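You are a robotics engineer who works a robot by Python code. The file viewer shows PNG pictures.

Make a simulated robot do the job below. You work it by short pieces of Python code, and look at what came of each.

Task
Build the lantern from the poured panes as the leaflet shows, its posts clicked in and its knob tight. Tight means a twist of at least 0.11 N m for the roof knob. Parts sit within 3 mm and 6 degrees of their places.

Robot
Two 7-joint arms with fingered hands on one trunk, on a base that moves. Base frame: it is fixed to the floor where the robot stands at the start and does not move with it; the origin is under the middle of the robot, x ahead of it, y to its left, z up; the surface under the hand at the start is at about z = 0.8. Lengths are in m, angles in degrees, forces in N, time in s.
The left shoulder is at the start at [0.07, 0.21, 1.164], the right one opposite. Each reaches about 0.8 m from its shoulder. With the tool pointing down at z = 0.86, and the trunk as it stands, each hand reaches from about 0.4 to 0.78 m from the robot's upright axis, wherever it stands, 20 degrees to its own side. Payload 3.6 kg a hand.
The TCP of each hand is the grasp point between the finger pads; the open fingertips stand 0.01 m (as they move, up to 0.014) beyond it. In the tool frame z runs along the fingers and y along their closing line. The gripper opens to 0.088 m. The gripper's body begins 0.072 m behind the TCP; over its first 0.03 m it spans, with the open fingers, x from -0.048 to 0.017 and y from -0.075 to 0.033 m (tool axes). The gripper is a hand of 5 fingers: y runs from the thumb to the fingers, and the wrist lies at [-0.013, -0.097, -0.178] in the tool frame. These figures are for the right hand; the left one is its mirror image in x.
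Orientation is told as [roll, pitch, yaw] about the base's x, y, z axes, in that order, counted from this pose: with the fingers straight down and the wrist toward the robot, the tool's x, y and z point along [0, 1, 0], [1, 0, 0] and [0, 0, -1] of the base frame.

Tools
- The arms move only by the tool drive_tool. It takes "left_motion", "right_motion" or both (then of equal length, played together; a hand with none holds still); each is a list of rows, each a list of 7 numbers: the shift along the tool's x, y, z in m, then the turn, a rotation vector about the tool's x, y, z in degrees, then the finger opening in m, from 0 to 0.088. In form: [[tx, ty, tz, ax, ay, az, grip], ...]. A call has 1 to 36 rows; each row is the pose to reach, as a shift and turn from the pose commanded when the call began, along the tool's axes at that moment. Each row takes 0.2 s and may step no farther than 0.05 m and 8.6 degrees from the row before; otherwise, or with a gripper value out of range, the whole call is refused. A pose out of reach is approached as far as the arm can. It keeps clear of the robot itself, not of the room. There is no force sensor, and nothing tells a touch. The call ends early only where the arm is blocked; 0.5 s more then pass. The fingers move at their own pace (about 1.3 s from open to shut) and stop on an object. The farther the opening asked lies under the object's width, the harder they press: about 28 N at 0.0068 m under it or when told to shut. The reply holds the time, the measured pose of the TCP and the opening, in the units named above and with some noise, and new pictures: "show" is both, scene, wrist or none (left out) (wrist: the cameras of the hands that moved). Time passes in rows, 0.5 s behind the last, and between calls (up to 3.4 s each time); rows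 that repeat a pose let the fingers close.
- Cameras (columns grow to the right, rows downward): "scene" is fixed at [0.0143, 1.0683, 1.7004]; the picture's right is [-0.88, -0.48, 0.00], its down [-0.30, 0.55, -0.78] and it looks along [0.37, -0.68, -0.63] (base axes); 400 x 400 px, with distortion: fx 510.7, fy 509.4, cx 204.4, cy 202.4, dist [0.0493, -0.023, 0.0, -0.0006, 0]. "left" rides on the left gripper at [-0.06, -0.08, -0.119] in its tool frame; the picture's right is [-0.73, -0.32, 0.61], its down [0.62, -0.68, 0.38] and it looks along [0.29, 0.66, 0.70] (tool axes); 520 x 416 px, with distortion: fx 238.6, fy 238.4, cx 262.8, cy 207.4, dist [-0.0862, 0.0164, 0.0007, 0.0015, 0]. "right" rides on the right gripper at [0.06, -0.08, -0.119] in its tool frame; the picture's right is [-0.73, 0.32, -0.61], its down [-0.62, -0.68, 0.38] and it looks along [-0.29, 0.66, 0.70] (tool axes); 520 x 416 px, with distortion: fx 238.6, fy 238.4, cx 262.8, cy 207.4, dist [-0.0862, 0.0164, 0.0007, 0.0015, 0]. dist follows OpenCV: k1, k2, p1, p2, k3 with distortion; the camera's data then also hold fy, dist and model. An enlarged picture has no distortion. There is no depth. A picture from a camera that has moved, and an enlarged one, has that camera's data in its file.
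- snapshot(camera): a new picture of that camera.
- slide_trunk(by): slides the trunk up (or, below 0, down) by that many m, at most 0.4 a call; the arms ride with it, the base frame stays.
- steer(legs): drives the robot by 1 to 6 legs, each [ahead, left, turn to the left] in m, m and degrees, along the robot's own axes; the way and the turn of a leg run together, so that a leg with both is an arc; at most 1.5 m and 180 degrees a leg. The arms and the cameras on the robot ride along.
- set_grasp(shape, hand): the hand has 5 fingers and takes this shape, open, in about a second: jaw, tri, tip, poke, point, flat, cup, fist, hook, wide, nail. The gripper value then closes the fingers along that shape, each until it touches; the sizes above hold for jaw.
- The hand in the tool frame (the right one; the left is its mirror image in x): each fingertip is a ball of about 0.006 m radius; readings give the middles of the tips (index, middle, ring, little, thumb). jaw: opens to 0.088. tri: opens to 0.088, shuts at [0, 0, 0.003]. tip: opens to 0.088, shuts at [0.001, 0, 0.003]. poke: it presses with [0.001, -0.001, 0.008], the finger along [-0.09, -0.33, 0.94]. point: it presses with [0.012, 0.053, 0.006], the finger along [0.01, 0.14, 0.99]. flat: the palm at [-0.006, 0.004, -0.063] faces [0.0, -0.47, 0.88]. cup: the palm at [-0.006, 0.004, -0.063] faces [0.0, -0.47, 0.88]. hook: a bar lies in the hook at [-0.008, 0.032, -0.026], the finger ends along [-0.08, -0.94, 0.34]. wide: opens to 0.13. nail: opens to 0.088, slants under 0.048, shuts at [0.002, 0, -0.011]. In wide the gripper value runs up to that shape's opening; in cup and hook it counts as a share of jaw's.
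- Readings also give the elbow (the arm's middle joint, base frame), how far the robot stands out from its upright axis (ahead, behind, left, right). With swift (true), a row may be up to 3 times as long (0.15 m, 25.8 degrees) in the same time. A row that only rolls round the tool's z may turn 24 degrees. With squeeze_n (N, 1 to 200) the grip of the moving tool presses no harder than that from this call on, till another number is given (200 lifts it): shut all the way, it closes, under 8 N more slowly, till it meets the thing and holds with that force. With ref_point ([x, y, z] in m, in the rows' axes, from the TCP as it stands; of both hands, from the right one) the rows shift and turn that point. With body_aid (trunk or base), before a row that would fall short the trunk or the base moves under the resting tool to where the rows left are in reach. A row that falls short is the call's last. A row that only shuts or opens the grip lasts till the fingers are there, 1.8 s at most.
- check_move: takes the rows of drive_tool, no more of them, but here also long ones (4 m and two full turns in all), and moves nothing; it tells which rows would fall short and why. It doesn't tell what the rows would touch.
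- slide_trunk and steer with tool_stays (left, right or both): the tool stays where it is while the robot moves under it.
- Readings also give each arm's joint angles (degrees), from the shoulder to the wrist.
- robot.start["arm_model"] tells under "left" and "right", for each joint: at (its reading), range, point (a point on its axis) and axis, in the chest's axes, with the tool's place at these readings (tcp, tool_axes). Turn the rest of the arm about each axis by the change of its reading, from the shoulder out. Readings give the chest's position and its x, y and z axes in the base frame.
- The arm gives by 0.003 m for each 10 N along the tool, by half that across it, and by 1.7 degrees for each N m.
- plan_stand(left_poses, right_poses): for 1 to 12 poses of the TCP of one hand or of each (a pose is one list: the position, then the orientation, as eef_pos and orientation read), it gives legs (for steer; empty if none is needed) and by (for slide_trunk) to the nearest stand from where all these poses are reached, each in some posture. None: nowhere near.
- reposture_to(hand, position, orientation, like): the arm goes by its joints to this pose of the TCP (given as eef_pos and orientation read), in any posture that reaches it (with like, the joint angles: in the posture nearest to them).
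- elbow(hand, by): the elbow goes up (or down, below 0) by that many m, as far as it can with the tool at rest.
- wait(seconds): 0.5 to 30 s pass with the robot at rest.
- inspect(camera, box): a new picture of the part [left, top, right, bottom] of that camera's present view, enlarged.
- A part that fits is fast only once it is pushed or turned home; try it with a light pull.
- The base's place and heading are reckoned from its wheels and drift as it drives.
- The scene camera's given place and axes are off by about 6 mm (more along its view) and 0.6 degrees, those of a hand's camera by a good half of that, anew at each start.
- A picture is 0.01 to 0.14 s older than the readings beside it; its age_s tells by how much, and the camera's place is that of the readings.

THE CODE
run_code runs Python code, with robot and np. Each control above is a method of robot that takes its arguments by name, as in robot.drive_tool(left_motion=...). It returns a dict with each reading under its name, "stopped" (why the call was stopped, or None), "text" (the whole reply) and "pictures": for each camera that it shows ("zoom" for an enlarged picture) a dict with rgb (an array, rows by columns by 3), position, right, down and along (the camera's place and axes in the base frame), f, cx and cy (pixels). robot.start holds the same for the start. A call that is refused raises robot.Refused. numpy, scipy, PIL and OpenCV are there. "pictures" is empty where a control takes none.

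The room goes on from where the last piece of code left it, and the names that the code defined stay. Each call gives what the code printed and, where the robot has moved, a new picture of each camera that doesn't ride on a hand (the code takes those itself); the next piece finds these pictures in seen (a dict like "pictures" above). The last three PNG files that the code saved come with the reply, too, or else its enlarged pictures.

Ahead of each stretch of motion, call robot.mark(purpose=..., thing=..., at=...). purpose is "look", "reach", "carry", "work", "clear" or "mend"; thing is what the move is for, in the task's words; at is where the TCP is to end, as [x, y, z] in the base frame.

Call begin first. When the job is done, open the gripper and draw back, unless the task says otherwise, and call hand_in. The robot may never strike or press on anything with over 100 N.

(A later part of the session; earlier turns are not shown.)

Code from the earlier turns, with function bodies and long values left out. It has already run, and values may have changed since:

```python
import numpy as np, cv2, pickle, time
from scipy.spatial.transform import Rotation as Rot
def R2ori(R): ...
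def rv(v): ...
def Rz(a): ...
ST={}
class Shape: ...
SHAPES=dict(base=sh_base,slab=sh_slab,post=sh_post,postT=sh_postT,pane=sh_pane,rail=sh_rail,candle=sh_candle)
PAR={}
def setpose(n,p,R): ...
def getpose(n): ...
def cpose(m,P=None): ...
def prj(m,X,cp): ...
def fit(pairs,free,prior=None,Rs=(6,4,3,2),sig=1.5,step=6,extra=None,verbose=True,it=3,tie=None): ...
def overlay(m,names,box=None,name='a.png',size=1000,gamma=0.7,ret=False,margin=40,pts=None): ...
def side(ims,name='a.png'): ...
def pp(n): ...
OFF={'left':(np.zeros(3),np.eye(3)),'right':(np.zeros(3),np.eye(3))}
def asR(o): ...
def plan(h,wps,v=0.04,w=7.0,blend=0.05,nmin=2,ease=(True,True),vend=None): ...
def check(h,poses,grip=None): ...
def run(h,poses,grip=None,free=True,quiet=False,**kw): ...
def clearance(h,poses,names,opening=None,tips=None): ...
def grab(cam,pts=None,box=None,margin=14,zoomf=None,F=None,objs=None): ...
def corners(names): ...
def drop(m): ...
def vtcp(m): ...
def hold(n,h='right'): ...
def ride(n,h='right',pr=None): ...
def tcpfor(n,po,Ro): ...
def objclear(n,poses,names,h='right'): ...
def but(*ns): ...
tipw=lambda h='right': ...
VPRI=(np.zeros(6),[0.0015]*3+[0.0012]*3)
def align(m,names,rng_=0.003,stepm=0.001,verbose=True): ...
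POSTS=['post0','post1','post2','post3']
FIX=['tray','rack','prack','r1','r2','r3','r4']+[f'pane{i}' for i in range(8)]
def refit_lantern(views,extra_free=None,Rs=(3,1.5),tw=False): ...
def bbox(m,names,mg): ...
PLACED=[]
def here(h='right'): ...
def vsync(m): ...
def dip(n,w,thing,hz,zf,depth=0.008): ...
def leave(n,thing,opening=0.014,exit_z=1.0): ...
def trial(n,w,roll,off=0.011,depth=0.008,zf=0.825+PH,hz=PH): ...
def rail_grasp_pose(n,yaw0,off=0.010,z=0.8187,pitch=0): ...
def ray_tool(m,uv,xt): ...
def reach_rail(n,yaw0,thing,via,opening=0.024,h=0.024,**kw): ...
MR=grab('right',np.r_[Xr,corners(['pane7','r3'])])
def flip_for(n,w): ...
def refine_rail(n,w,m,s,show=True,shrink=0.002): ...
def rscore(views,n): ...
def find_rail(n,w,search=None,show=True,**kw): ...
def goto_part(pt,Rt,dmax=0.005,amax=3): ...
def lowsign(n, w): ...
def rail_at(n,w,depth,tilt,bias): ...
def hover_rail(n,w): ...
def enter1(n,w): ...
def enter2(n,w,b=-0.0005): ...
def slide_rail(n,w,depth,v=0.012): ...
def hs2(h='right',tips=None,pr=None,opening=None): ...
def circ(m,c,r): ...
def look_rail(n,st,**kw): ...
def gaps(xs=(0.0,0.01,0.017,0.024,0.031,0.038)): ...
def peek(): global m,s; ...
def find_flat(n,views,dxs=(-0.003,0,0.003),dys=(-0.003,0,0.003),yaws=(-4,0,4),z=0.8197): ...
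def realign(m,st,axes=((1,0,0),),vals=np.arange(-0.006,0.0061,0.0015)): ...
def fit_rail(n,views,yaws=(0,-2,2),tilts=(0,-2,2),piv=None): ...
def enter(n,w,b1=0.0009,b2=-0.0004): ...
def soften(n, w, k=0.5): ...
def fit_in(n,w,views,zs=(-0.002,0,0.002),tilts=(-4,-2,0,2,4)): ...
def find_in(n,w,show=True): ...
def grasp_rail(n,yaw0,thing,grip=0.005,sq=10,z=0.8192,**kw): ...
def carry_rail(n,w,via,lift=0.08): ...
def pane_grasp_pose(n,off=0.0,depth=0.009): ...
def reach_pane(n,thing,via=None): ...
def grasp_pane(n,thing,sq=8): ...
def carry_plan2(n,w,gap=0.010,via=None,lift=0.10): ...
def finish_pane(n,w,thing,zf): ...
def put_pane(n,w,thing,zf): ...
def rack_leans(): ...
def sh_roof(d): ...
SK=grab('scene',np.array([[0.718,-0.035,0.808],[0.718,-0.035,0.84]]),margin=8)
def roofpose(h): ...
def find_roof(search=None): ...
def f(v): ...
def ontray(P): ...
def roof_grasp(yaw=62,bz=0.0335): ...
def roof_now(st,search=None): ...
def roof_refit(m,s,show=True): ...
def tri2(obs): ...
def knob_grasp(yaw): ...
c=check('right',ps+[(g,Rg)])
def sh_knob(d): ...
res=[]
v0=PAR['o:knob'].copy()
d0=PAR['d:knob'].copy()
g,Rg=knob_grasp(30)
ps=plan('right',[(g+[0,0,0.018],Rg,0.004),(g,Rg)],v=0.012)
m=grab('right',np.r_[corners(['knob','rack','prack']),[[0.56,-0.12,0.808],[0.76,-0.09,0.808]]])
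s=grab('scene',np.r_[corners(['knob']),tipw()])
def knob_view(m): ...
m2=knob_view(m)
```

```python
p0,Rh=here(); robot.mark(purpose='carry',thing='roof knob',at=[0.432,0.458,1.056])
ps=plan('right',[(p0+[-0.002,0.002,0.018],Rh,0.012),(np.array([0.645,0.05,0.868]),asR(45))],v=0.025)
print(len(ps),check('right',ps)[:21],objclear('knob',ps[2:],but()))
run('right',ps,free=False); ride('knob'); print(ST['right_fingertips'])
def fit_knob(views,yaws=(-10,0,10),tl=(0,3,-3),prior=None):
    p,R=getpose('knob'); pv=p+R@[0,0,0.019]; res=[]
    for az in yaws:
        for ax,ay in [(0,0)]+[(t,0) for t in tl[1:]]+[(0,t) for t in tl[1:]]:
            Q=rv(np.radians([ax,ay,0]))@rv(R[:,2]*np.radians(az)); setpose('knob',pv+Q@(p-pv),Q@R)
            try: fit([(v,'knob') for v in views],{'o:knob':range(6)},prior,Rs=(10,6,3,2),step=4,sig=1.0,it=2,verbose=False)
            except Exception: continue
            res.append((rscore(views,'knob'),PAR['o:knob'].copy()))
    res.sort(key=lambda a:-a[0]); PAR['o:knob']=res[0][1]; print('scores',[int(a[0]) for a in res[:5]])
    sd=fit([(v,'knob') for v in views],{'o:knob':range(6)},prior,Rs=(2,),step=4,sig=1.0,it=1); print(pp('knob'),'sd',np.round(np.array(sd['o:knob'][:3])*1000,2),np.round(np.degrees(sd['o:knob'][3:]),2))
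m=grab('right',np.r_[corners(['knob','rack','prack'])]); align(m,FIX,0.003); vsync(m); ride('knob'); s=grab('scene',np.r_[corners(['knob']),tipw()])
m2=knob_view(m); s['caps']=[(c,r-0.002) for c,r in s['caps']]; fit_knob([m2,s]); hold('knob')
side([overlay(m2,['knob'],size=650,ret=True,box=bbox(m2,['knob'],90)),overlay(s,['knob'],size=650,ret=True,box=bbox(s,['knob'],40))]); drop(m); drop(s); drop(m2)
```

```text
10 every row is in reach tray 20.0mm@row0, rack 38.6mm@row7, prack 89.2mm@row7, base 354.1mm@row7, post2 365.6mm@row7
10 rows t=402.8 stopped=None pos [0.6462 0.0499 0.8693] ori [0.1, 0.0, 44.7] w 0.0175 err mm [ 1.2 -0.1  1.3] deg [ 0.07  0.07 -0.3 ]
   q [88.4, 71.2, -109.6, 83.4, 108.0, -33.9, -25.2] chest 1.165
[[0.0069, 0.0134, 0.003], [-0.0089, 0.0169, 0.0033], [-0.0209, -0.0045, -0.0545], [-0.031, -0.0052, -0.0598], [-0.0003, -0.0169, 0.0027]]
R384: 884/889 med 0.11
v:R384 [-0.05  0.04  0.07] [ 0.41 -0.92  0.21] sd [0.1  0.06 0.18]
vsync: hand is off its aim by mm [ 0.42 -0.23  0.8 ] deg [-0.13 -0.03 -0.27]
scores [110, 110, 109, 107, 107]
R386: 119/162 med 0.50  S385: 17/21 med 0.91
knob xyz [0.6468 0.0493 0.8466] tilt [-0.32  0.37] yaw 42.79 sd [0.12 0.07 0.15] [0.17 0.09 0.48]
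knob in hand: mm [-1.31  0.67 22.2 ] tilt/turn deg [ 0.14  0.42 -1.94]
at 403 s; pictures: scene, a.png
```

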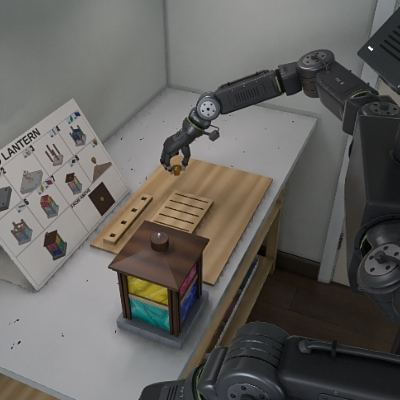

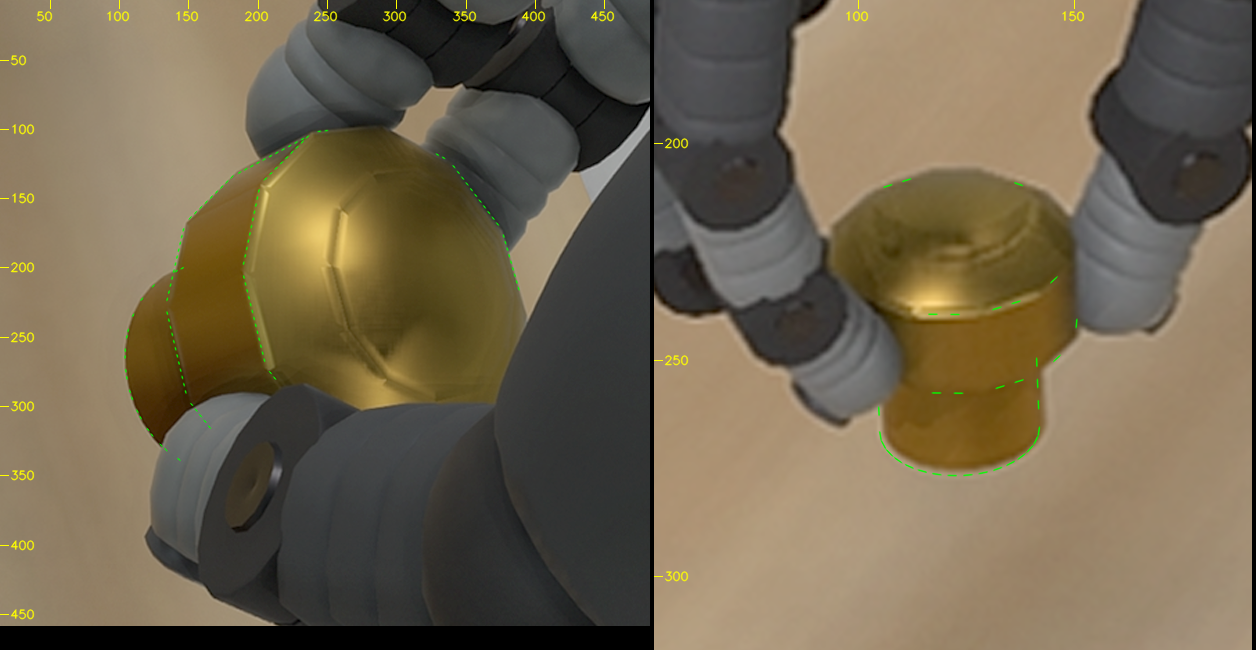

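```python
PAR['d:knob'][0]=0.0086; PAR['d:knob'][5]=0.0302
Z1=PAR['d:roof'][6]; ZS=PAR['d:roof'][8]
def knob_at(h,yaw,dxy=(0,0)):
    """hand pose that puts the knob's foot h over the boss, on the stud's axis, at this hand heading"""
    pr,Rr=getpose('roof'); c=pr+Rr@[0,0,Z1]+[dxy[0],dxy[1],h]
    p,R=tcpfor('knob',c,np.eye(3)); d=yaw-R2ori(R)[2]; return tcpfor('knob',c,Rz(d))
pt,Rt=knob_at(ZS-Z1+0.008,145); p0,Rh=here()
ps=plan('right',[(np.array([0.52,0.27,1.07]),None,0.1),(pt+[0,0,0.015],Rt,0.015),(pt,Rt)],v=0.04)
c=check('right',ps+[knob_at(0.01,145)]+[knob_at(0.008,y) for y in np.linspace(145,-25,10)]); print(len(ps),np.round(R2ori(Rt),1),c[:200].split('\n')[0],objclear('knob',ps,but()),'|',clearance('right',ps,but('knob')))
assert c.startswith('every')
robot.mark(purpose='carry',thing='roof knob',at=[float(x) for x in pt-[0,0,0.008]])
run('right',ps,free=False); ride('knob'); print(ST['right_fingertips'])
def see_knob(held=True,show=True,yaws=(-10,0,10),tl=(0,3,-3),prior=None,fitroof=True):
    st=['base']+POSTS+[o for o in PLACED if o!='roof']+FIX
    m=grab('right',corners(['roof','base'])); s=grab('scene',corners(['roof','base','knob'])); k='v:'+m['id']; refit_lantern([s])
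    align(m,st+['roof'],0.004,verbose=False)
    if fitroof: fit([(m,'roof'),(s,'roof')]+[(m,o) for o in st],{'o:roof':range(6),k:range(6)},{k:VPRI,'o:roof':(PAR['o:roof'].copy(),[0.001,0.001,0.0001,0.01,0.01,0.02])},Rs=(4,2),step=6,it=2,verbose=False)
    fit([(m,'roof'),(s,'roof')],{k:range(6)},{k:(PAR[k].copy(),[0.001]*3+[0.0003]*3)},Rs=(2,),it=1); print(pp('roof'))
    vsync(m)
    if held: ride('knob')
    m2=knob_view(m); s['caps']=[(c,r-0.002) for c,r in s['caps']]; fit_knob([m2,s],yaws,tl,prior)
    if held: hold('knob')
    pr,Rr=getpose('roof'); print('knob foot from the boss centre mm',np.round((getpose('knob')[0]-pr-Rr@[0,0,Z1])*1000,2))
    if show: side([overlay(m2,['knob','roof'],size=650,ret=True,box=bbox(m2,['knob'],130)),overlay(s,['knob','roof'],size=650,ret=True,box=bbox(s,['knob'],60))])
    drop(m); drop(m2); drop(s); return m2,s
m2,s=see_knob()
```

```text
20 [ -0.1  -0.4 145. ] every row is in reach roof 10.6mm@row19, rack 38.8mm@row0, tray 43.0mm@row0, post2 77.3mm@row14, pane7 78.6mm@row15 | roof 23.8mm@row19/s29, rack 46.4mm@row0/s29, tray 55.0mm@row0/s42, prack 83.0mm@row1/s29, pane4 86.3mm@row19/s42
20 rows t=407.9 stopped=None pos [0.4315 0.4564 1.068 ] ori [-0.2, -0.4, 145.1] w 0.0172 err mm [-0.4  0.   2.9] deg [ 0.03 -0.05  0.1 ]
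   q [103.4, 15.8, -95.7, 75.7, 137.9, -77.5, -71.4] chest 1.166
[[0.0078, 0.013, 0.0038], [-0.0071, 0.0162, 0.0032], [-0.0209, -0.0045, -0.0545], [-0.031, -0.0052, -0.0598], [-0.0014, -0.0166, 0.0021]]
S388: 955/1038 med 0.35
base xyz [0.4319 0.4585 0.825 ] tilt [0. 0.] yaw 5.94 [ 0.2643 -3.8386  0.2297  0.407 ]
R387: 591/642 med 0.09  S388: 463/472 med 0.24
roof xyz [0.4321 0.4582 0.981 ] tilt [0.27 0.09] yaw 5.93
vsync: hand is off its aim by mm [0.44 0.27 1.75] deg [ 0.37 -0.17  0.16]
scores [101, 99, 99, 99, 95]
R389: 106/138 med 0.63  S388: 22/27 med 0.29
knob xyz [0.4333 0.4585 1.0446] tilt [-1.14 -0.23] yaw 147.61 sd [0.09 0.08 0.09] [0.12 0.22 0.51]
knob in hand: mm [-1.83  0.14 22.28] tilt/turn deg [1.38 1.3  2.45]
knob foot from the boss centre mm [ 1.15  0.53 19.46]
at 408 s; pictures: scene, a.png
```

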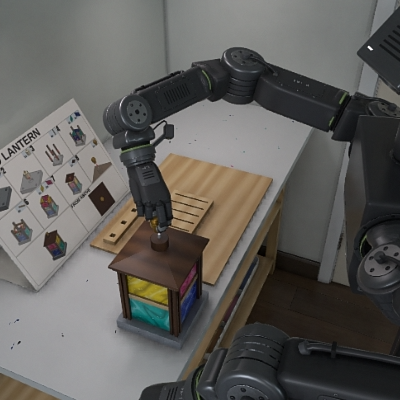

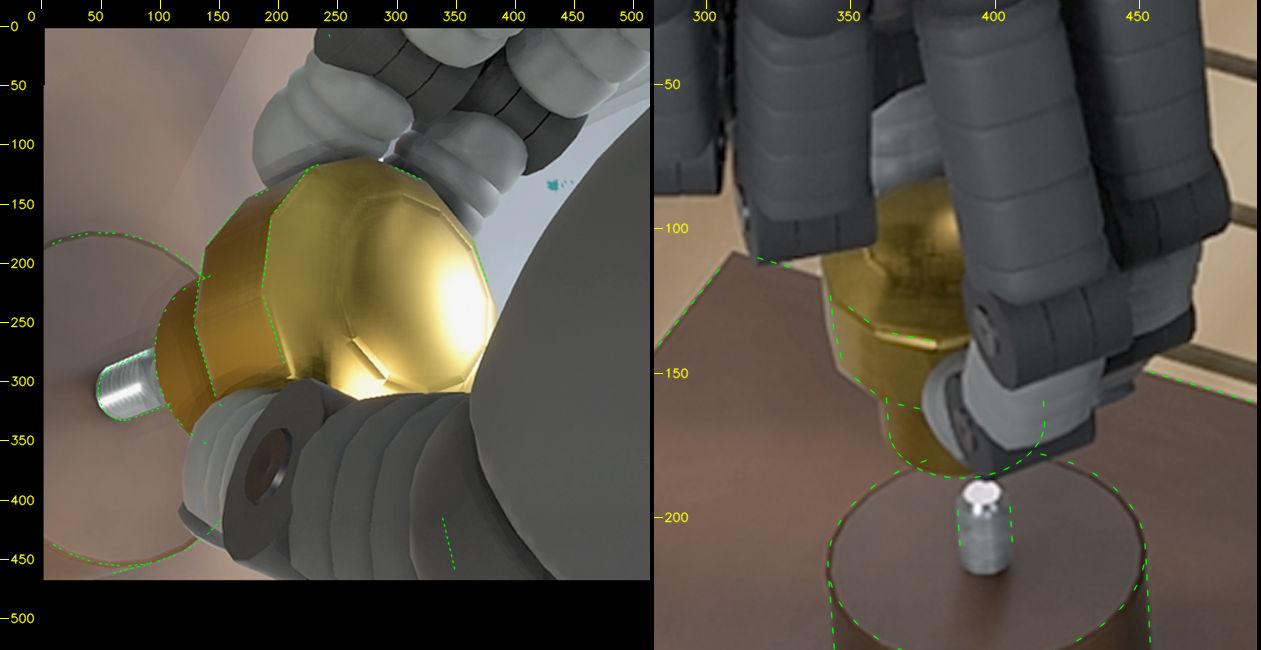

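```python
ps=goto_part(*knob_at(0.0115,145,(-0.0003,0)),dmax=0.003); print(check('right',ps)[:21]); run('right',ps,free=False); ride('knob')
m2,s=see_knob(fitroof=False)
```

```text
every row is in reach
3 rows t=408.8 stopped=None pos [0.4315 0.4553 1.0602] ori [-1.0, -0.8, 144.8] w 0.0171 err mm [ 0.5 -0.4  1.3] deg [-0.6  -0.23 -0.19]
   q [103.0, 16.9, -96.7, 77.5, 138.1, -75.2, -71.9] chest 1.166
S391: 952/1038 med 0.35
base xyz [0.4319 0.4585 0.825 ] tilt [0. 0.] yaw 5.94 [ 0.2643 -3.8386  0.2297  0.407 ]
R390: 612/656 med 0.33  S391: 452/465 med 0.20
roof xyz [0.4321 0.4582 0.981 ] tilt [0.27 0.09] yaw 5.93
vsync: hand is off its aim by mm [0.28 0.56 0.42] deg [-0.39 -0.23 -0.31]
scores [107, 106, 105, 98, 96]
R392: 104/143 med 0.37  S391: 20/27 med 0.56
knob xyz [0.4323 0.4577 1.0376] tilt [-0.22 -0.35] yaw 145.31 sd [0.09 0.08 0.08] [0.12 0.22 0.46]
knob in hand: mm [-1.32 -0.37 21.78] tilt/turn deg [1.16 1.32 0.64]
knob foot from the boss centre mm [ 0.21 -0.32 12.39]
at 409 s; pictures: scene, a.png
```

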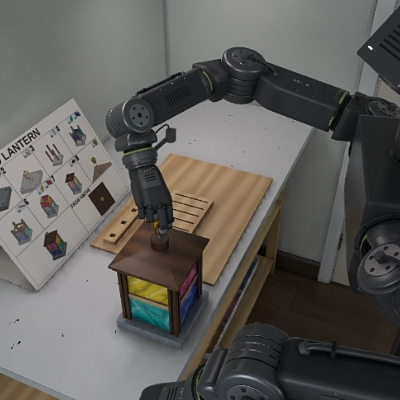

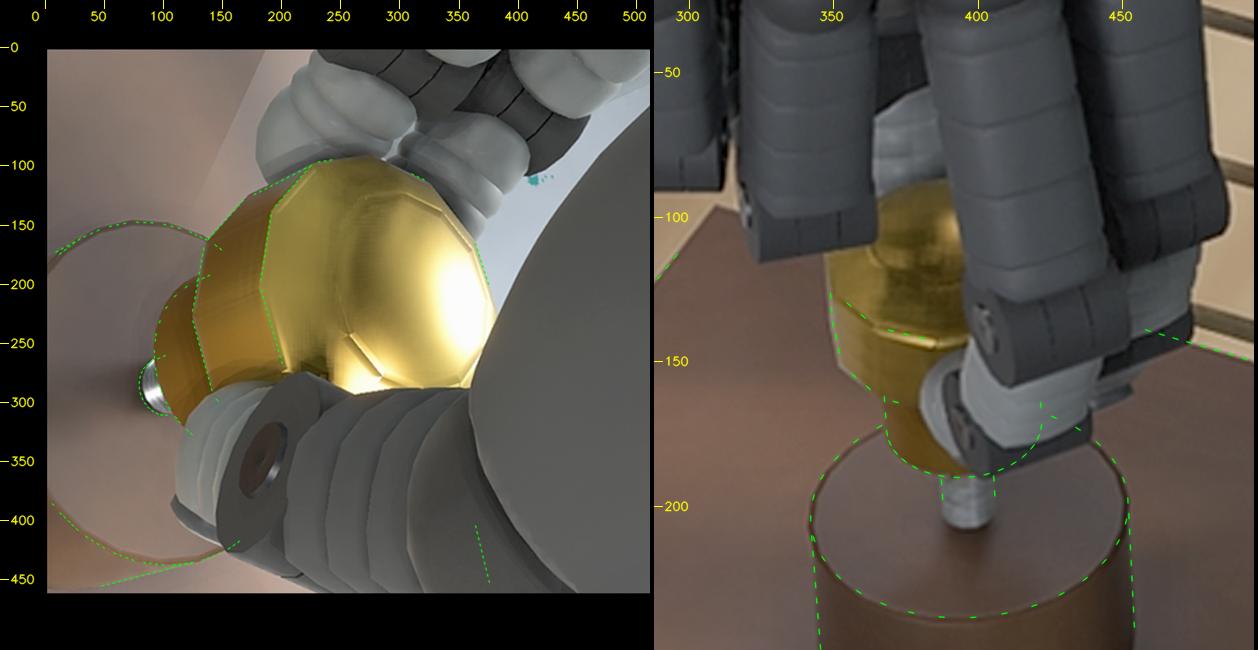

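```python
ps=[knob_at(h,145) for h in (0.0105,0.0085,0.0065)]; run('right',ps,free=False); ride('knob'); OFFa=(OFF['right'][0].copy(),OFF['right'][1].copy())
m2,s=see_knob(fitroof=False)
```

```text
3 rows t=409.8 stopped=None pos [0.4303 0.4544 1.0539] ori [-1.1, -1.4, 145.4] w 0.0171 err mm [-0.9 -2.1  0.5] deg [-0.    0.09  0.4 ]
   q [102.1, 17.1, -96.5, 77.7, 137.8, -74.9, -72.6] chest 1.166
S394: 947/1038 med 0.36
base xyz [0.4318 0.4585 0.825 ] tilt [0. 0.] yaw 5.94 [ 0.2643 -3.8386  0.2297  0.407 ]
R393: 621/666 med 0.40  S394: 448/457 med 0.30
roof xyz [0.4321 0.4582 0.981 ] tilt [0.27 0.09] yaw 5.93
vsync: hand is off its aim by mm [-0.36 -1.18 -0.33] deg [ 0.34 -0.    0.24]
scores [111, 108, 108, 107, 106]
R395: 115/140 med 0.36  S394: 22/30 med 0.37
knob xyz [0.4311 0.4577 1.0307] tilt [1.5  1.15] yaw 145.44 sd [0.08 0.09 0.08] [0.13 0.18 0.47]
knob in hand: mm [-1.5   0.62 22.48] tilt/turn deg [ 0.85 -0.28  0.2 ]
knob foot from the boss centre mm [-1.07 -0.31  5.51]
at 410 s; pictures: scene, a.png
```

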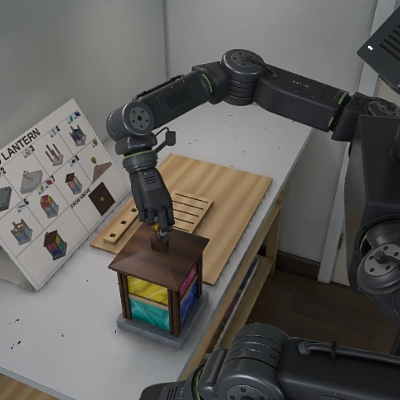

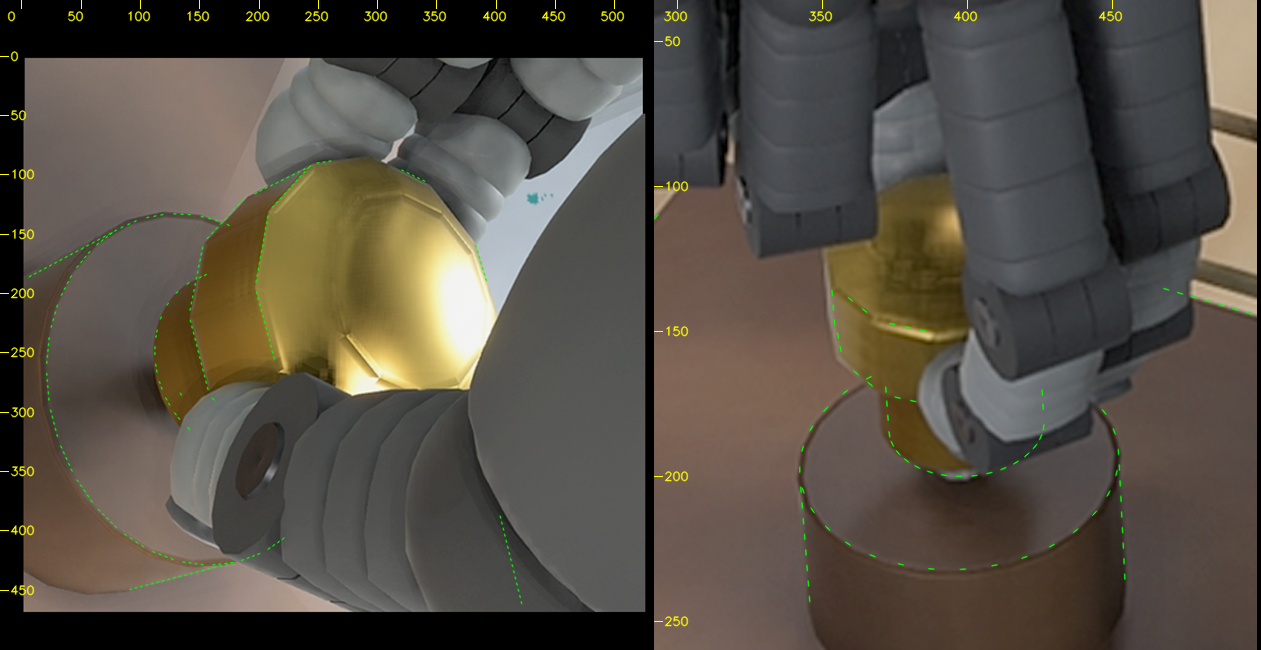

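```python
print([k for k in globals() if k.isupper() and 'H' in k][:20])
p0,Rh=here(); tgt=p0+[0.0003,0.0006,-0.0035]
run('right',[(0.5*(p0+tgt),Rh),(tgt,Rh)],free=False); ride('knob'); OFFa=(OFF['right'][0].copy(),OFF['right'][1].copy())
def see_knob2(show=True):
    """hand from the fixed things and the roof; the knob upright on the stud's axis: its height and its turn"""
    st=['base']+POSTS+[o for o in PLACED if o!='roof']+FIX
    m=grab('right',corners(['roof','base'])); s=grab('scene',corners(['roof','base','knob'])); k='v:'+m['id']; refit_lantern([s])
    r0=PAR['o:roof'].copy(); fit([(s,'roof')],{'o:roof':range(6)},{'o:roof':(r0,[0.001,0.001,0.00005,0.01,0.01,0.02])},Rs=(5,3,2),verbose=False)
    align(m,st+['roof'],0.004,verbose=False); res=[]; v0=PAR[k].copy()
    for d in ([0,0,0],[0,0,0.001],[0,0,-0.001],[0.001,0,0],[-0.001,0,0],[0,0.001,0],[0,-0.001,0]):
        PAR[k]=v0+np.r_[0,0,0,d]; fit([(m,'roof')]+[(m,o) for o in st],{k:range(6)},{k:VPRI},Rs=(5,3,2),verbose=False,it=2); res.append((rscore([m],'roof'),PAR[k].copy()))
    res.sort(key=lambda a:-a[0]); PAR[k]=res[0][1]
    pv,Rv=vtcp(m); pa,Ra=here(); pr,Rr=getpose('roof'); c=pr+Rr@[0,0,Z1]
    print(pp('roof')); print('hand from its aim mm',np.round((pv-pa)*1000,2),'deg',np.round(np.degrees(Rot.from_matrix(Rv@Ra.T).as_rotvec()),2),'; TCP over the boss %.2f'%((pv-c)[2]*1000),'axis in tool',np.round((Rv.T@(c+[0,0,(pv-c)[2]-0.003]-pv))[:2]*1000,2))
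    m2=knob_view(m); s['caps']=[(q,r-0.002) for q,r in s['caps']]; h0=(getpose('knob')[0]-c)[2]; res=[]
    for h in h0+np.array([-0.002,-0.001,0,0.001,0.002]):
        for y in (0,10,20):
            mu=np.r_[c[:2],c[2]+h,0,0,np.radians(y)]; PAR['o:knob']=mu.copy()
            try: fit([(m2,'knob'),(s,'knob')],{'o:knob':range(6)},{'o:knob':(mu,[0.0001,0.0001,0.01,0.003,0.003,1])},Rs=(7,4,2),step=4,sig=1.0,it=2,verbose=False)
            except Exception: continue
            res.append((rscore([m2,s],'knob'),PAR['o:knob'].copy()))
    res.sort(key=lambda a:-a[0]); PAR['o:knob']=res[0][1]; v=PAR['o:knob']; yh=R2ori(Rv)[2]
    print('knob foot mm',np.round((v[:3]-c)*1000,2),'turn mod 30: %.1f, against the hand (%.1f): %.1f'%(np.degrees(v[5])%30,yh,(np.degrees(v[5])-yh+15)%30-15),[(int(a[0]),round((a[1][2]-c[2])*1000,1)) for a in res[:4]])
    if show: side([overlay(m2,['knob','roof'],size=650,ret=True,box=bbox(m2,['knob'],130)),overlay(s,['knob','roof'],size=650,ret=True,box=bbox(s,['knob'],60))])
    drop(m2); drop(s); drop(m); return m,m2,s
m,m2,s=see_knob2()
```

```text
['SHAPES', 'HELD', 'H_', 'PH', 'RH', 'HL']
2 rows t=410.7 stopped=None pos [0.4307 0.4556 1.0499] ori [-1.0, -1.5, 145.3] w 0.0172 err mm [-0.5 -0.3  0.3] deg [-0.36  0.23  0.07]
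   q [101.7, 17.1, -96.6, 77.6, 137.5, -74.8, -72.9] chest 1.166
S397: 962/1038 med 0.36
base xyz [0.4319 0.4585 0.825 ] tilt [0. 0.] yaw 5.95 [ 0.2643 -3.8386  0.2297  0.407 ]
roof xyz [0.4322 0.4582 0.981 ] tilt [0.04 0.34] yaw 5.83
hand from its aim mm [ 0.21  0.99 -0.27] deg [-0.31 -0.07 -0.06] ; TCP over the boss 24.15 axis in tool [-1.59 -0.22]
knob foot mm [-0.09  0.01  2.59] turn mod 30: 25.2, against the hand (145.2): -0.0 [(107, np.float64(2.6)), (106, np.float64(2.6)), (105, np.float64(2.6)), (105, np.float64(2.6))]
at 411 s; pictures: scene, a.png
```

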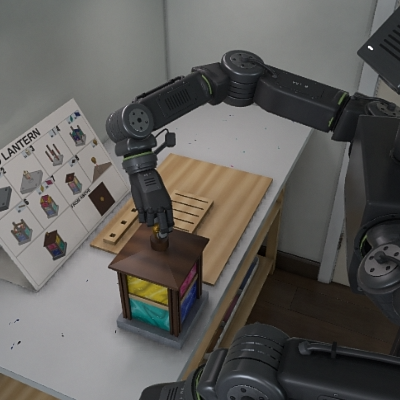

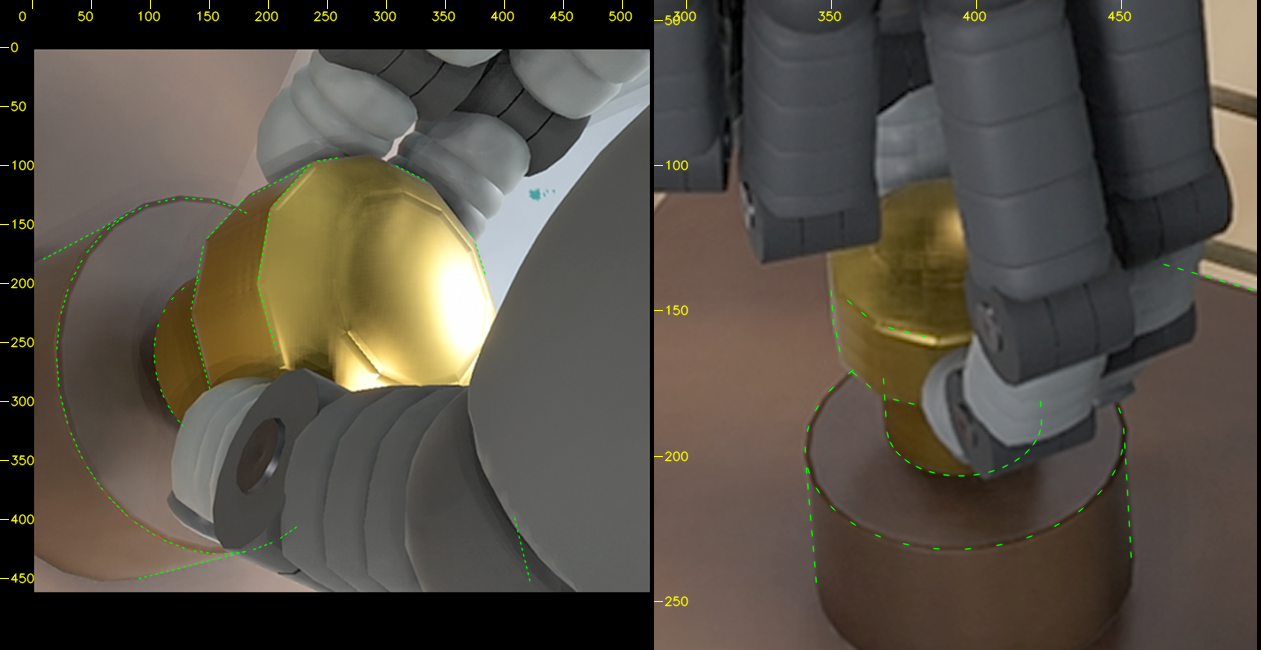

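```python
vsync(m); p0,Rh=here(); tgt=p0+[0,0,-0.002]
run('right',[(0.5*(p0+tgt),Rh),(tgt,Rh)],free=False); ride('knob')
m,m2,s=see_knob2()
```

```text
vsync: hand is off its aim by mm [ 0.21  0.99 -0.27] deg [-0.31 -0.07 -0.06]
2 rows t=411.4 stopped=None pos [0.4308 0.4542 1.0503] ori [-1.1, -1.4, 145.3] w 0.0175 err mm [-0.6 -2.7  3. ] deg [-0.03  0.16  0.13]
   q [101.6, 17.0, -96.6, 77.5, 137.4, -74.7, -72.9] chest 1.165
S400: 959/1039 med 0.34
base xyz [0.4319 0.4585 0.825 ] tilt [0. 0.] yaw 5.93 [ 0.2643 -3.8386  0.2297  0.407 ]
roof xyz [0.4321 0.4582 0.981 ] tilt [0.31 0.14] yaw 5.91
hand from its aim mm [-0.33 -1.14  1.62] deg [0.23 0.01 0.06] ; TCP over the boss 23.78 axis in tool [-2.43  0.2 ]
knob foot mm [-0.24 -0.05  1.67] turn mod 30: 25.3, against the hand (145.2): 0.1 [(94, np.float64(1.7)), (91, np.float64(1.7)), (90, np.float64(1.8)), (87, np.float64(1.5))]
at 411 s; pictures: scene, a.png
```

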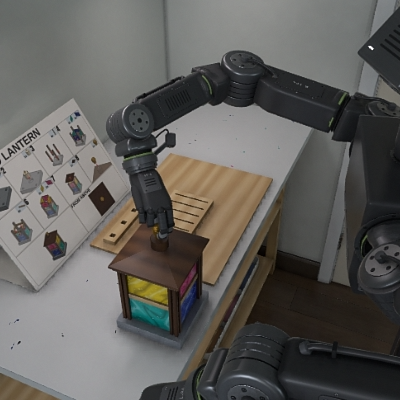

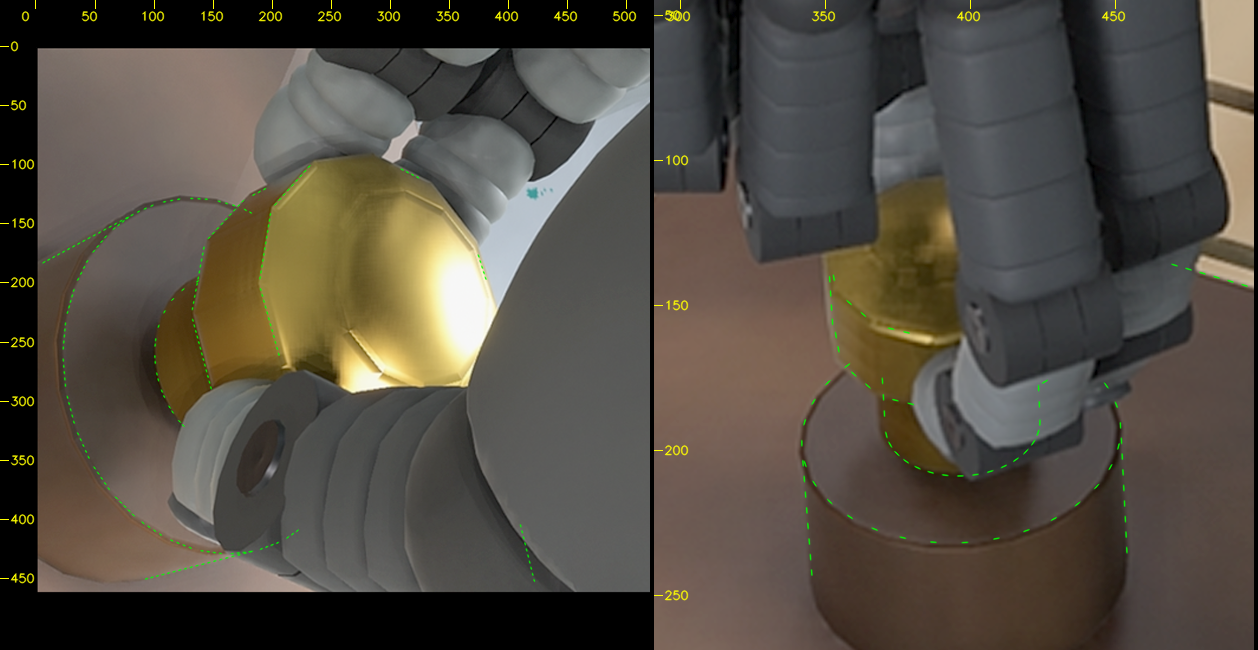

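```python
AX=np.array([-0.0016,-0.0001,0.003]); p0,Rh=here(); pr,Rr=getpose('roof'); CB=pr+Rr@[0,0,Z1]; print(p0+Rh@AX,CB)
def turn_poses(y1,step=8.0,z1=None,ax=None,level=False,corr=None):
    p0,Rh=here(); y0=R2ori(Rh)[2]; ax=AX if ax is None else ax; a0=p0+Rh@ax
    n=int(np.ceil(abs(y1-y0)/step))+2; u=np.r_[0.35,np.ones(n-3)*1.0,0.75,0.35]; u=np.cumsum(u)/u.sum(); ps=[]
    for t in u:
        R=Rz((y1-y0)*t)@Rh
        if level: R=rv(Rot.from_matrix(asR(y0+(y1-y0)*t)@R.T).as_rotvec()*t)@R
        a=np.r_[a0[:2]+(CB[:2]-a0[:2])*min(1,3*t),a0[2]+((z1-a0[2])*t if z1 else 0)]
        if corr: a=a-corr(y0+(y1-y0)*t)+corr(y0)*0
        ps.append((a-R@ax,R))
    return ps
ps=turn_poses(90); print(len(ps),check('right',ps)[:21])
robot.mark(purpose='work',thing='roof knob',at=[float(x) for x in ps[-1][0]])
run('right',ps,free=False); print(ST['right_fingertips']); ride('knob')
m,m2,s=see_knob2()
```

```text
[0.4324 0.4582 1.0444] [0.4322 0.458  1.0252]
9 every row is in reach
9 rows t=413.7 stopped=None pos [0.429  0.4574 1.0489] ori [-0.6, -1.2, 89.9] w 0.0177 err mm [-1.6 -0.6  1.6] deg [-0.08  0.62 -0.09]
   q [123.5, 22.9, -119.9, 104.7, 120.6, -31.0, -5.4] chest 1.166
[[0.0068, 0.0134, 0.0027], [-0.008, 0.0162, 0.0028], [-0.0209, -0.0045, -0.0545], [-0.031, -0.0052, -0.0598], [-0.0011, -0.0171, 0.0024]]
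S403: 948/1038 med 0.37
base xyz [0.4319 0.4585 0.825 ] tilt [0. 0.] yaw 5.92 [ 0.2643 -3.8386  0.2297  0.407 ]
roof xyz [0.4322 0.458  0.981 ] tilt [0.32 0.15] yaw 5.88
hand from its aim mm [-0.4  -0.46  1.42] deg [ 0.1   0.74 -0.07] ; TCP over the boss 23.58 axis in tool [-2.07  0.12]
knob foot mm [0.01 0.05 2.61] turn mod 30: 1.1, against the hand (89.9): 1.2 [(100, np.float64(2.6)), (98, np.float64(2.6)), (94, np.float64(2.6)), (83, np.float64(2.3))]
at 414 s; pictures: scene, a.png
```

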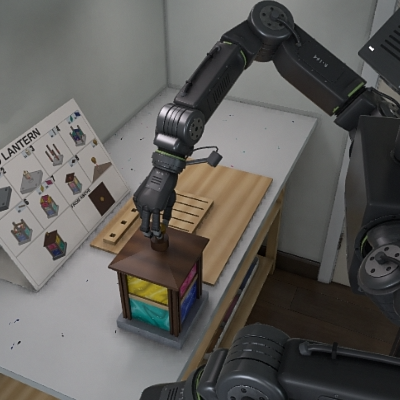

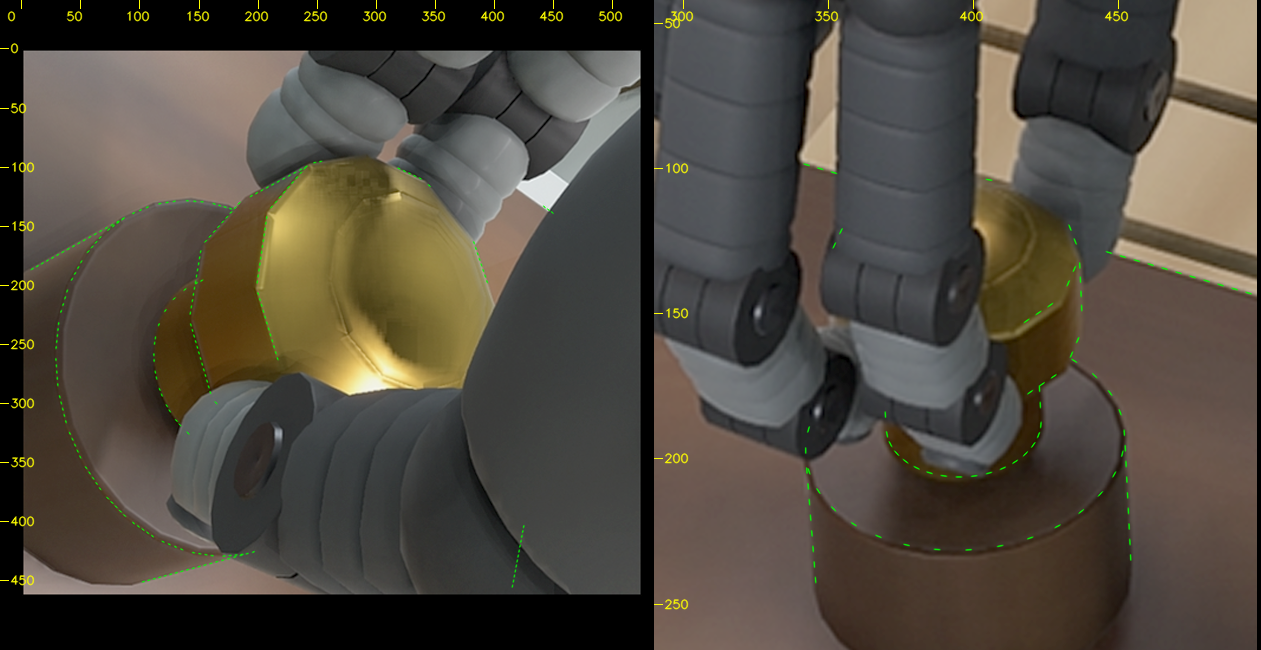

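```python
ps=turn_poses(-22); c=check('right',ps); print(len(ps),c[:200].split('\n')[0]); assert c.startswith('every')
print(clearance('right',ps,but('knob')))
run('right',ps,free=False); print(ST['right_fingertips']); ride('knob'); TURN=145+22
m,m2,s=see_knob2()
```

```text
16 every row is in reach
roof 10.0mm@row13/s29, pane7 69.8mm@row0/s16, pane1 70.0mm@row8/s42, pane6 70.7mm@row10/s16, pane4 71.1mm@row3/s29
16 rows t=417.4 stopped=None pos [0.4343 0.4599 1.0507] ori [-1.0, -1.0, -22.3] w 0.0178 err mm [1.4 0.4 3.4] deg [ 0.31  0.18 -0.3 ]
   q [132.1, -7.0, -121.7, 94.2, 103.0, -80.7, 127.3] chest 1.167
[[0.0082, 0.0121, 0.0036], [-0.008, 0.0162, 0.0028], [-0.0209, -0.0045, -0.0545], [-0.031, -0.0052, -0.0598], [-0.0011, -0.0171, 0.0024]]
S406: 944/1039 med 0.36
base xyz [0.4318 0.4584 0.825 ] tilt [0. 0.] yaw 5.95 [ 0.2643 -3.8386  0.2297  0.407 ]
roof xyz [0.4319 0.4578 0.981 ] tilt [0.18 0.14] yaw 5.63
hand from its aim mm [-0.39 -0.36  1.1 ] deg [ 0.08  0.26 -0.21] ; TCP over the boss 23.26 axis in tool [-1.5   0.07]
knob foot mm [-0.04 -0.06  2.04] turn mod 30: 10.5, against the hand (-22.2): 2.7 [(89, np.float64(2.0)), (88, np.float64(2.1)), (87, np.float64(2.0)), (87, np.float64(2.0))]
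at 417 s; pictures: scene, a.png
```

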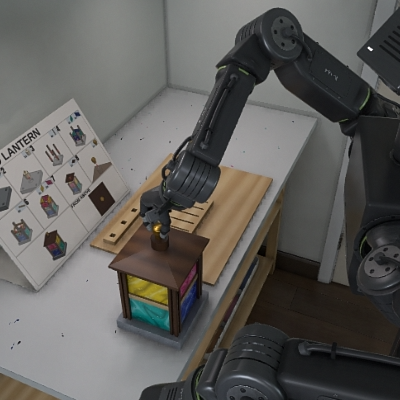

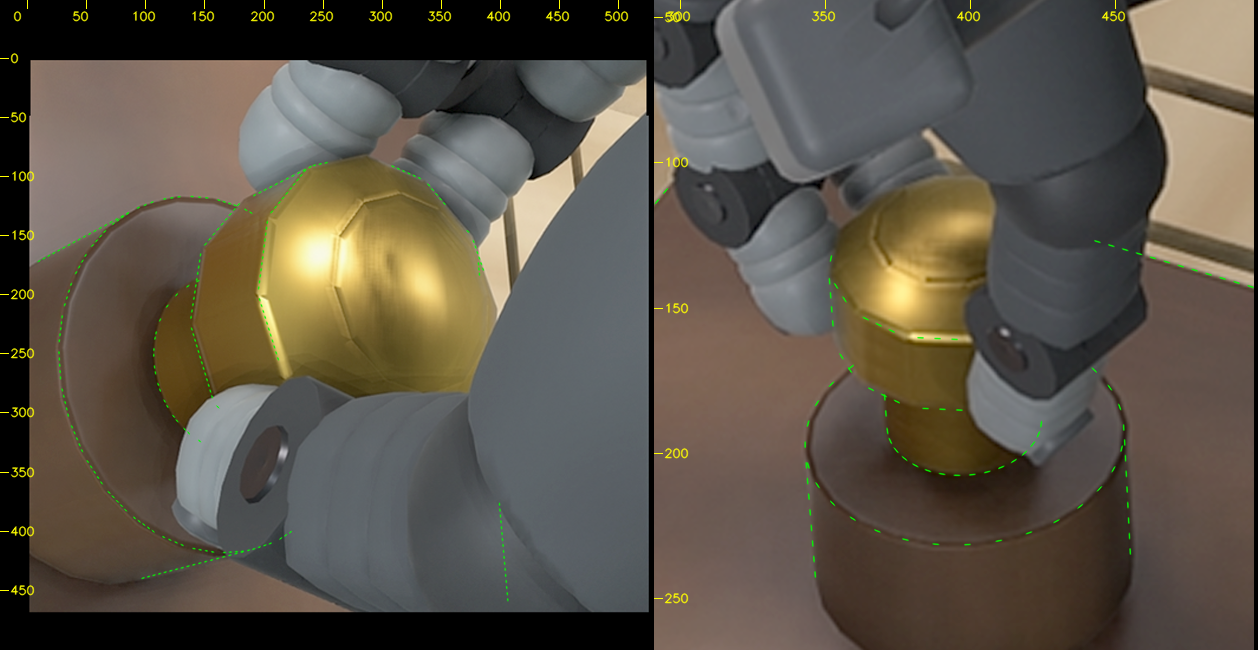

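```python
def roll_poses(p,R,dyaw,step):
    n=int(np.ceil(abs(dyaw)/step))+2; u=np.r_[0.4,np.ones(n-3),0.75,0.35]; u=np.cumsum(u)/u.sum()
    return [(p,R@Rz(-dyaw*t)) for t in u]
def wind_back(hfoot,y1=145.5,opening=0.042):
    p0,Rh=here(); y0=R2ori(Rh)[2]; p=np.r_[CB[:2],CB[2]+hfoot+0.0228]; R=asR(y0)
    ps=[(p,R)]+roll_poses(p,R,y1-y0,17); c=check('right',ps); assert c.startswith('every'),c
    robot.mark(purpose='reach',thing='roof knob',at=[float(x) for x in p])
    run('right',ps,opening,free=False)
# the hand's own offset, without the give from pressing
wind_back(0.002); m,m2,s=see_knob2()
```

```text
13 rows t=420.5 stopped=None pos [0.4318 0.4554 1.051 ] ori [0.2, -0.5, 145.4] w 0.0429 err mm [-0.4 -2.6  1. ] deg [ 0.12  0.53 -0.1 ]
   q [100.2, 15.9, -94.3, 75.9, 135.1, -77.4, -71.3] chest 1.168
S409: 951/1035 med 0.34
base xyz [0.4319 0.4585 0.825 ] tilt [0. 0.] yaw 5.96 [ 0.2643 -3.8386  0.2297  0.407 ]
roof xyz [0.4317 0.4578 0.981 ] tilt [0.32 0.11] yaw 5.70
hand from its aim mm [ 0.01 -0.36  0.43] deg [ 0.18  0.31 -0.16] ; TCP over the boss 25.24 axis in tool [0.31 0.33]
knob foot mm [-0.17 -0.03  1.54] turn mod 30: 9.9, against the hand (145.3): 14.5 [(133, np.float64(1.5)), (128, np.float64(1.6)), (115, np.float64(1.5)), (114, np.float64(1.7))]
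at 420 s; pictures: scene, a.png
```

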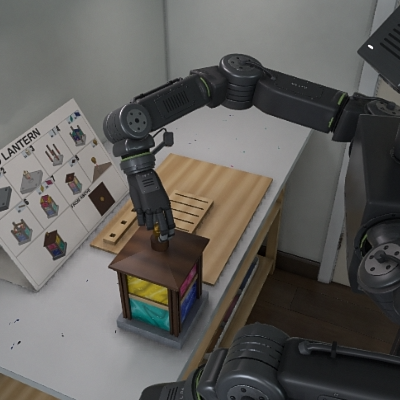

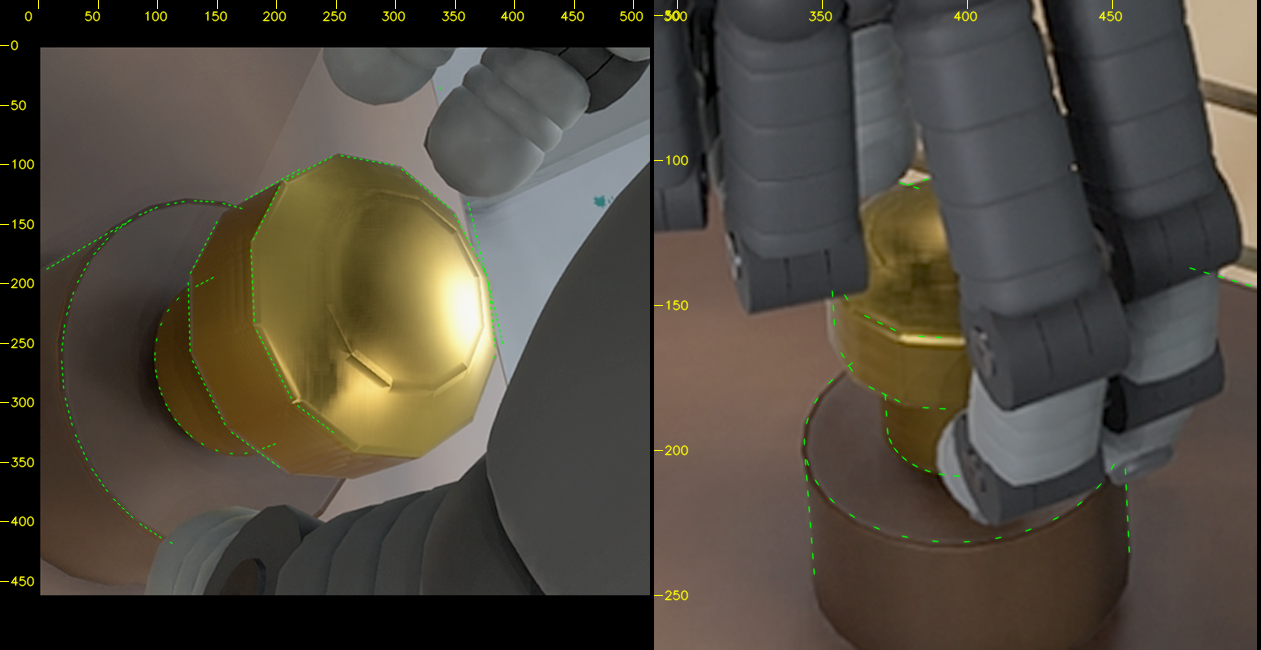

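```python
def stroke(dyaw=-165,sq=10,press=0.0013,step=11):
    global TURN
    p0,Rh=here(); p=p0-[0,0,press]
    ps=[(p0,Rh),(p,Rh)]+roll_poses(p,Rh,dyaw,step); c=check('right',ps); assert c.startswith('every'),c
    robot.mark(purpose='work',thing='roof knob',at=[float(x) for x in p])
    run('right',ps,0.010,free=False,squeeze_n=sq); print(ST['right_fingertips']); TURN-=dyaw
vsync(m); stroke(); m,m2,s=see_knob2(); print('turned',TURN)
```

```text
vsync: hand is off its aim by mm [ 0.01 -0.36  0.43] deg [ 0.18  0.31 -0.16]
19 rows t=425.5 stopped=None pos [0.4312 0.4561 1.0505] ori [-0.3, 0.3, -19.4] w 0.0206 err mm [-1.1 -1.5  1.4] deg [-0.36  0.07  0.26]
   q [129.9, -3.5, -118.6, 96.6, 99.2, -81.5, 126.7] chest 1.165
[[0.0082, 0.0162, 0.0026], [-0.008, 0.0161, 0.0034], [-0.0215, -0.0041, -0.0556], [-0.0312, -0.0044, -0.0594], [-0.0013, -0.0177, 0.003]]
S412: 938/1034 med 0.33
base xyz [0.4318 0.4585 0.825 ] tilt [0. 0.] yaw 5.96 [ 0.2643 -3.8386  0.2297  0.407 ]
roof xyz [0.4317 0.4577 0.981 ] tilt [0.31 0.11] yaw 5.66
hand from its aim mm [-1.58 -1.13 -0.05] deg [-0.36  0.17  0.22] ; TCP over the boss 23.90 axis in tool [1.35 0.76]
knob foot mm [-0.09  0.01  1.43] turn mod 30: 28.3, against the hand (-19.4): -12.3 [(129, np.float64(1.4)), (124, np.float64(1.5)), (121, np.float64(1.1)), (116, np.float64(1.3))]
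turned 332
at 425 s; pictures: scene, a.png
```

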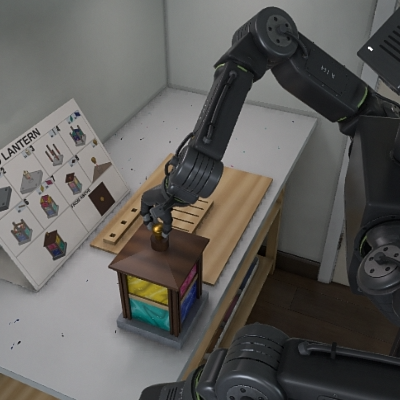

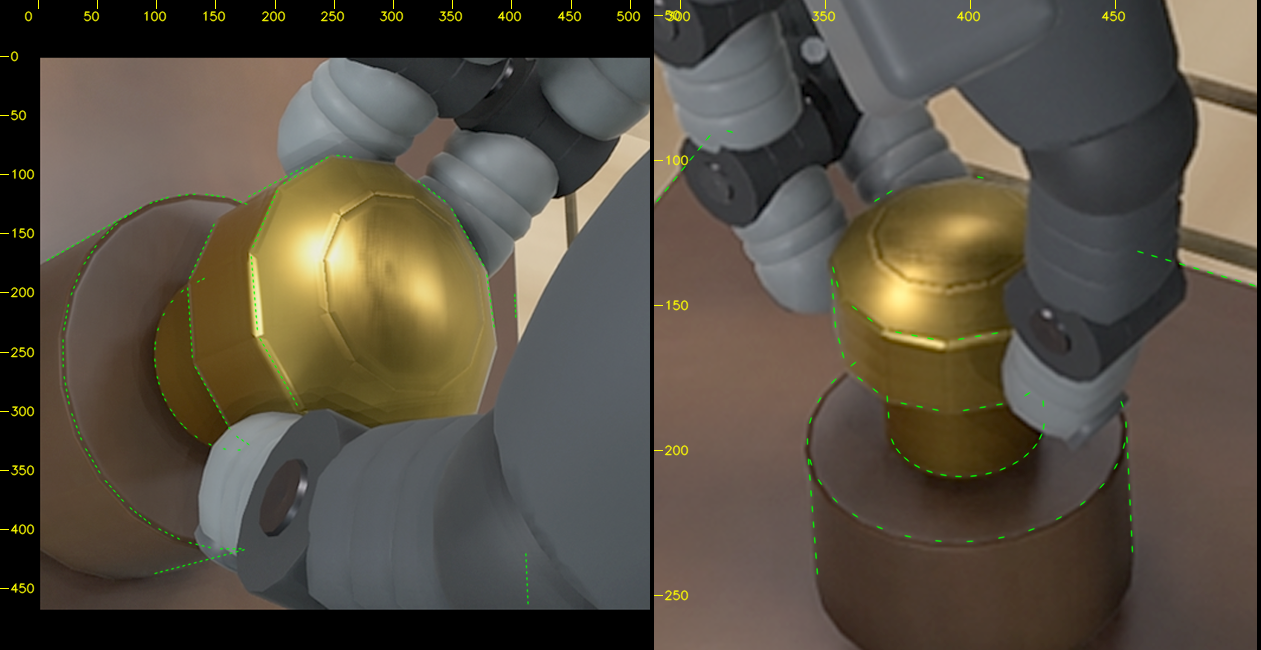

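```python
wind_back(0.0014); stroke(-166); m,m2,s=see_knob2(); print('turned',TURN)
```

```text
13 rows t=428.5 stopped=None pos [0.4316 0.4559 1.0497] ori [0.3, -0.2, 145.4] w 0.0414 err mm [-0.6 -2.1  0.3] deg [-0.13  0.33 -0.1 ]
   q [100.5, 15.7, -94.8, 75.8, 135.4, -77.3, -71.3] chest 1.167
20 rows t=433.7 stopped=None pos [0.4309 0.4566 1.0495] ori [-0.2, 0.2, -20.4] w 0.0205 err mm [-1.3 -1.4  1.4] deg [-0.12  0.26  0.1 ]
   q [130.8, -4.4, -119.7, 96.3, 100.5, -80.7, 127.4] chest 1.165
[[0.0073, 0.016, 0.0034], [-0.0073, 0.0167, 0.0036], [-0.0209, -0.0038, -0.0553], [-0.031, -0.0049, -0.0597], [0.0015, -0.0163, 0.0021]]
S415: 937/1034 med 0.34
base xyz [0.4318 0.4585 0.825 ] tilt [0. 0.] yaw 5.96 [ 0.2643 -3.8386  0.2297  0.407 ]
roof xyz [0.4317 0.4577 0.981 ] tilt [0.32 0.11] yaw 5.67
hand from its aim mm [-1.71 -1.47  0.09] deg [-0.13  0.26  0.11] ; TCP over the boss 23.01 axis in tool [1.31 0.9 ]
knob foot mm [0.   0.03 0.9 ] turn mod 30: 14.4, against the hand (-20.4): 4.8 [(132, np.float64(0.9)), (131, np.float64(0.9)), (120, np.float64(1.0)), (120, np.float64(1.0))]
turned 498
at 434 s; pictures: scene, a.png
```

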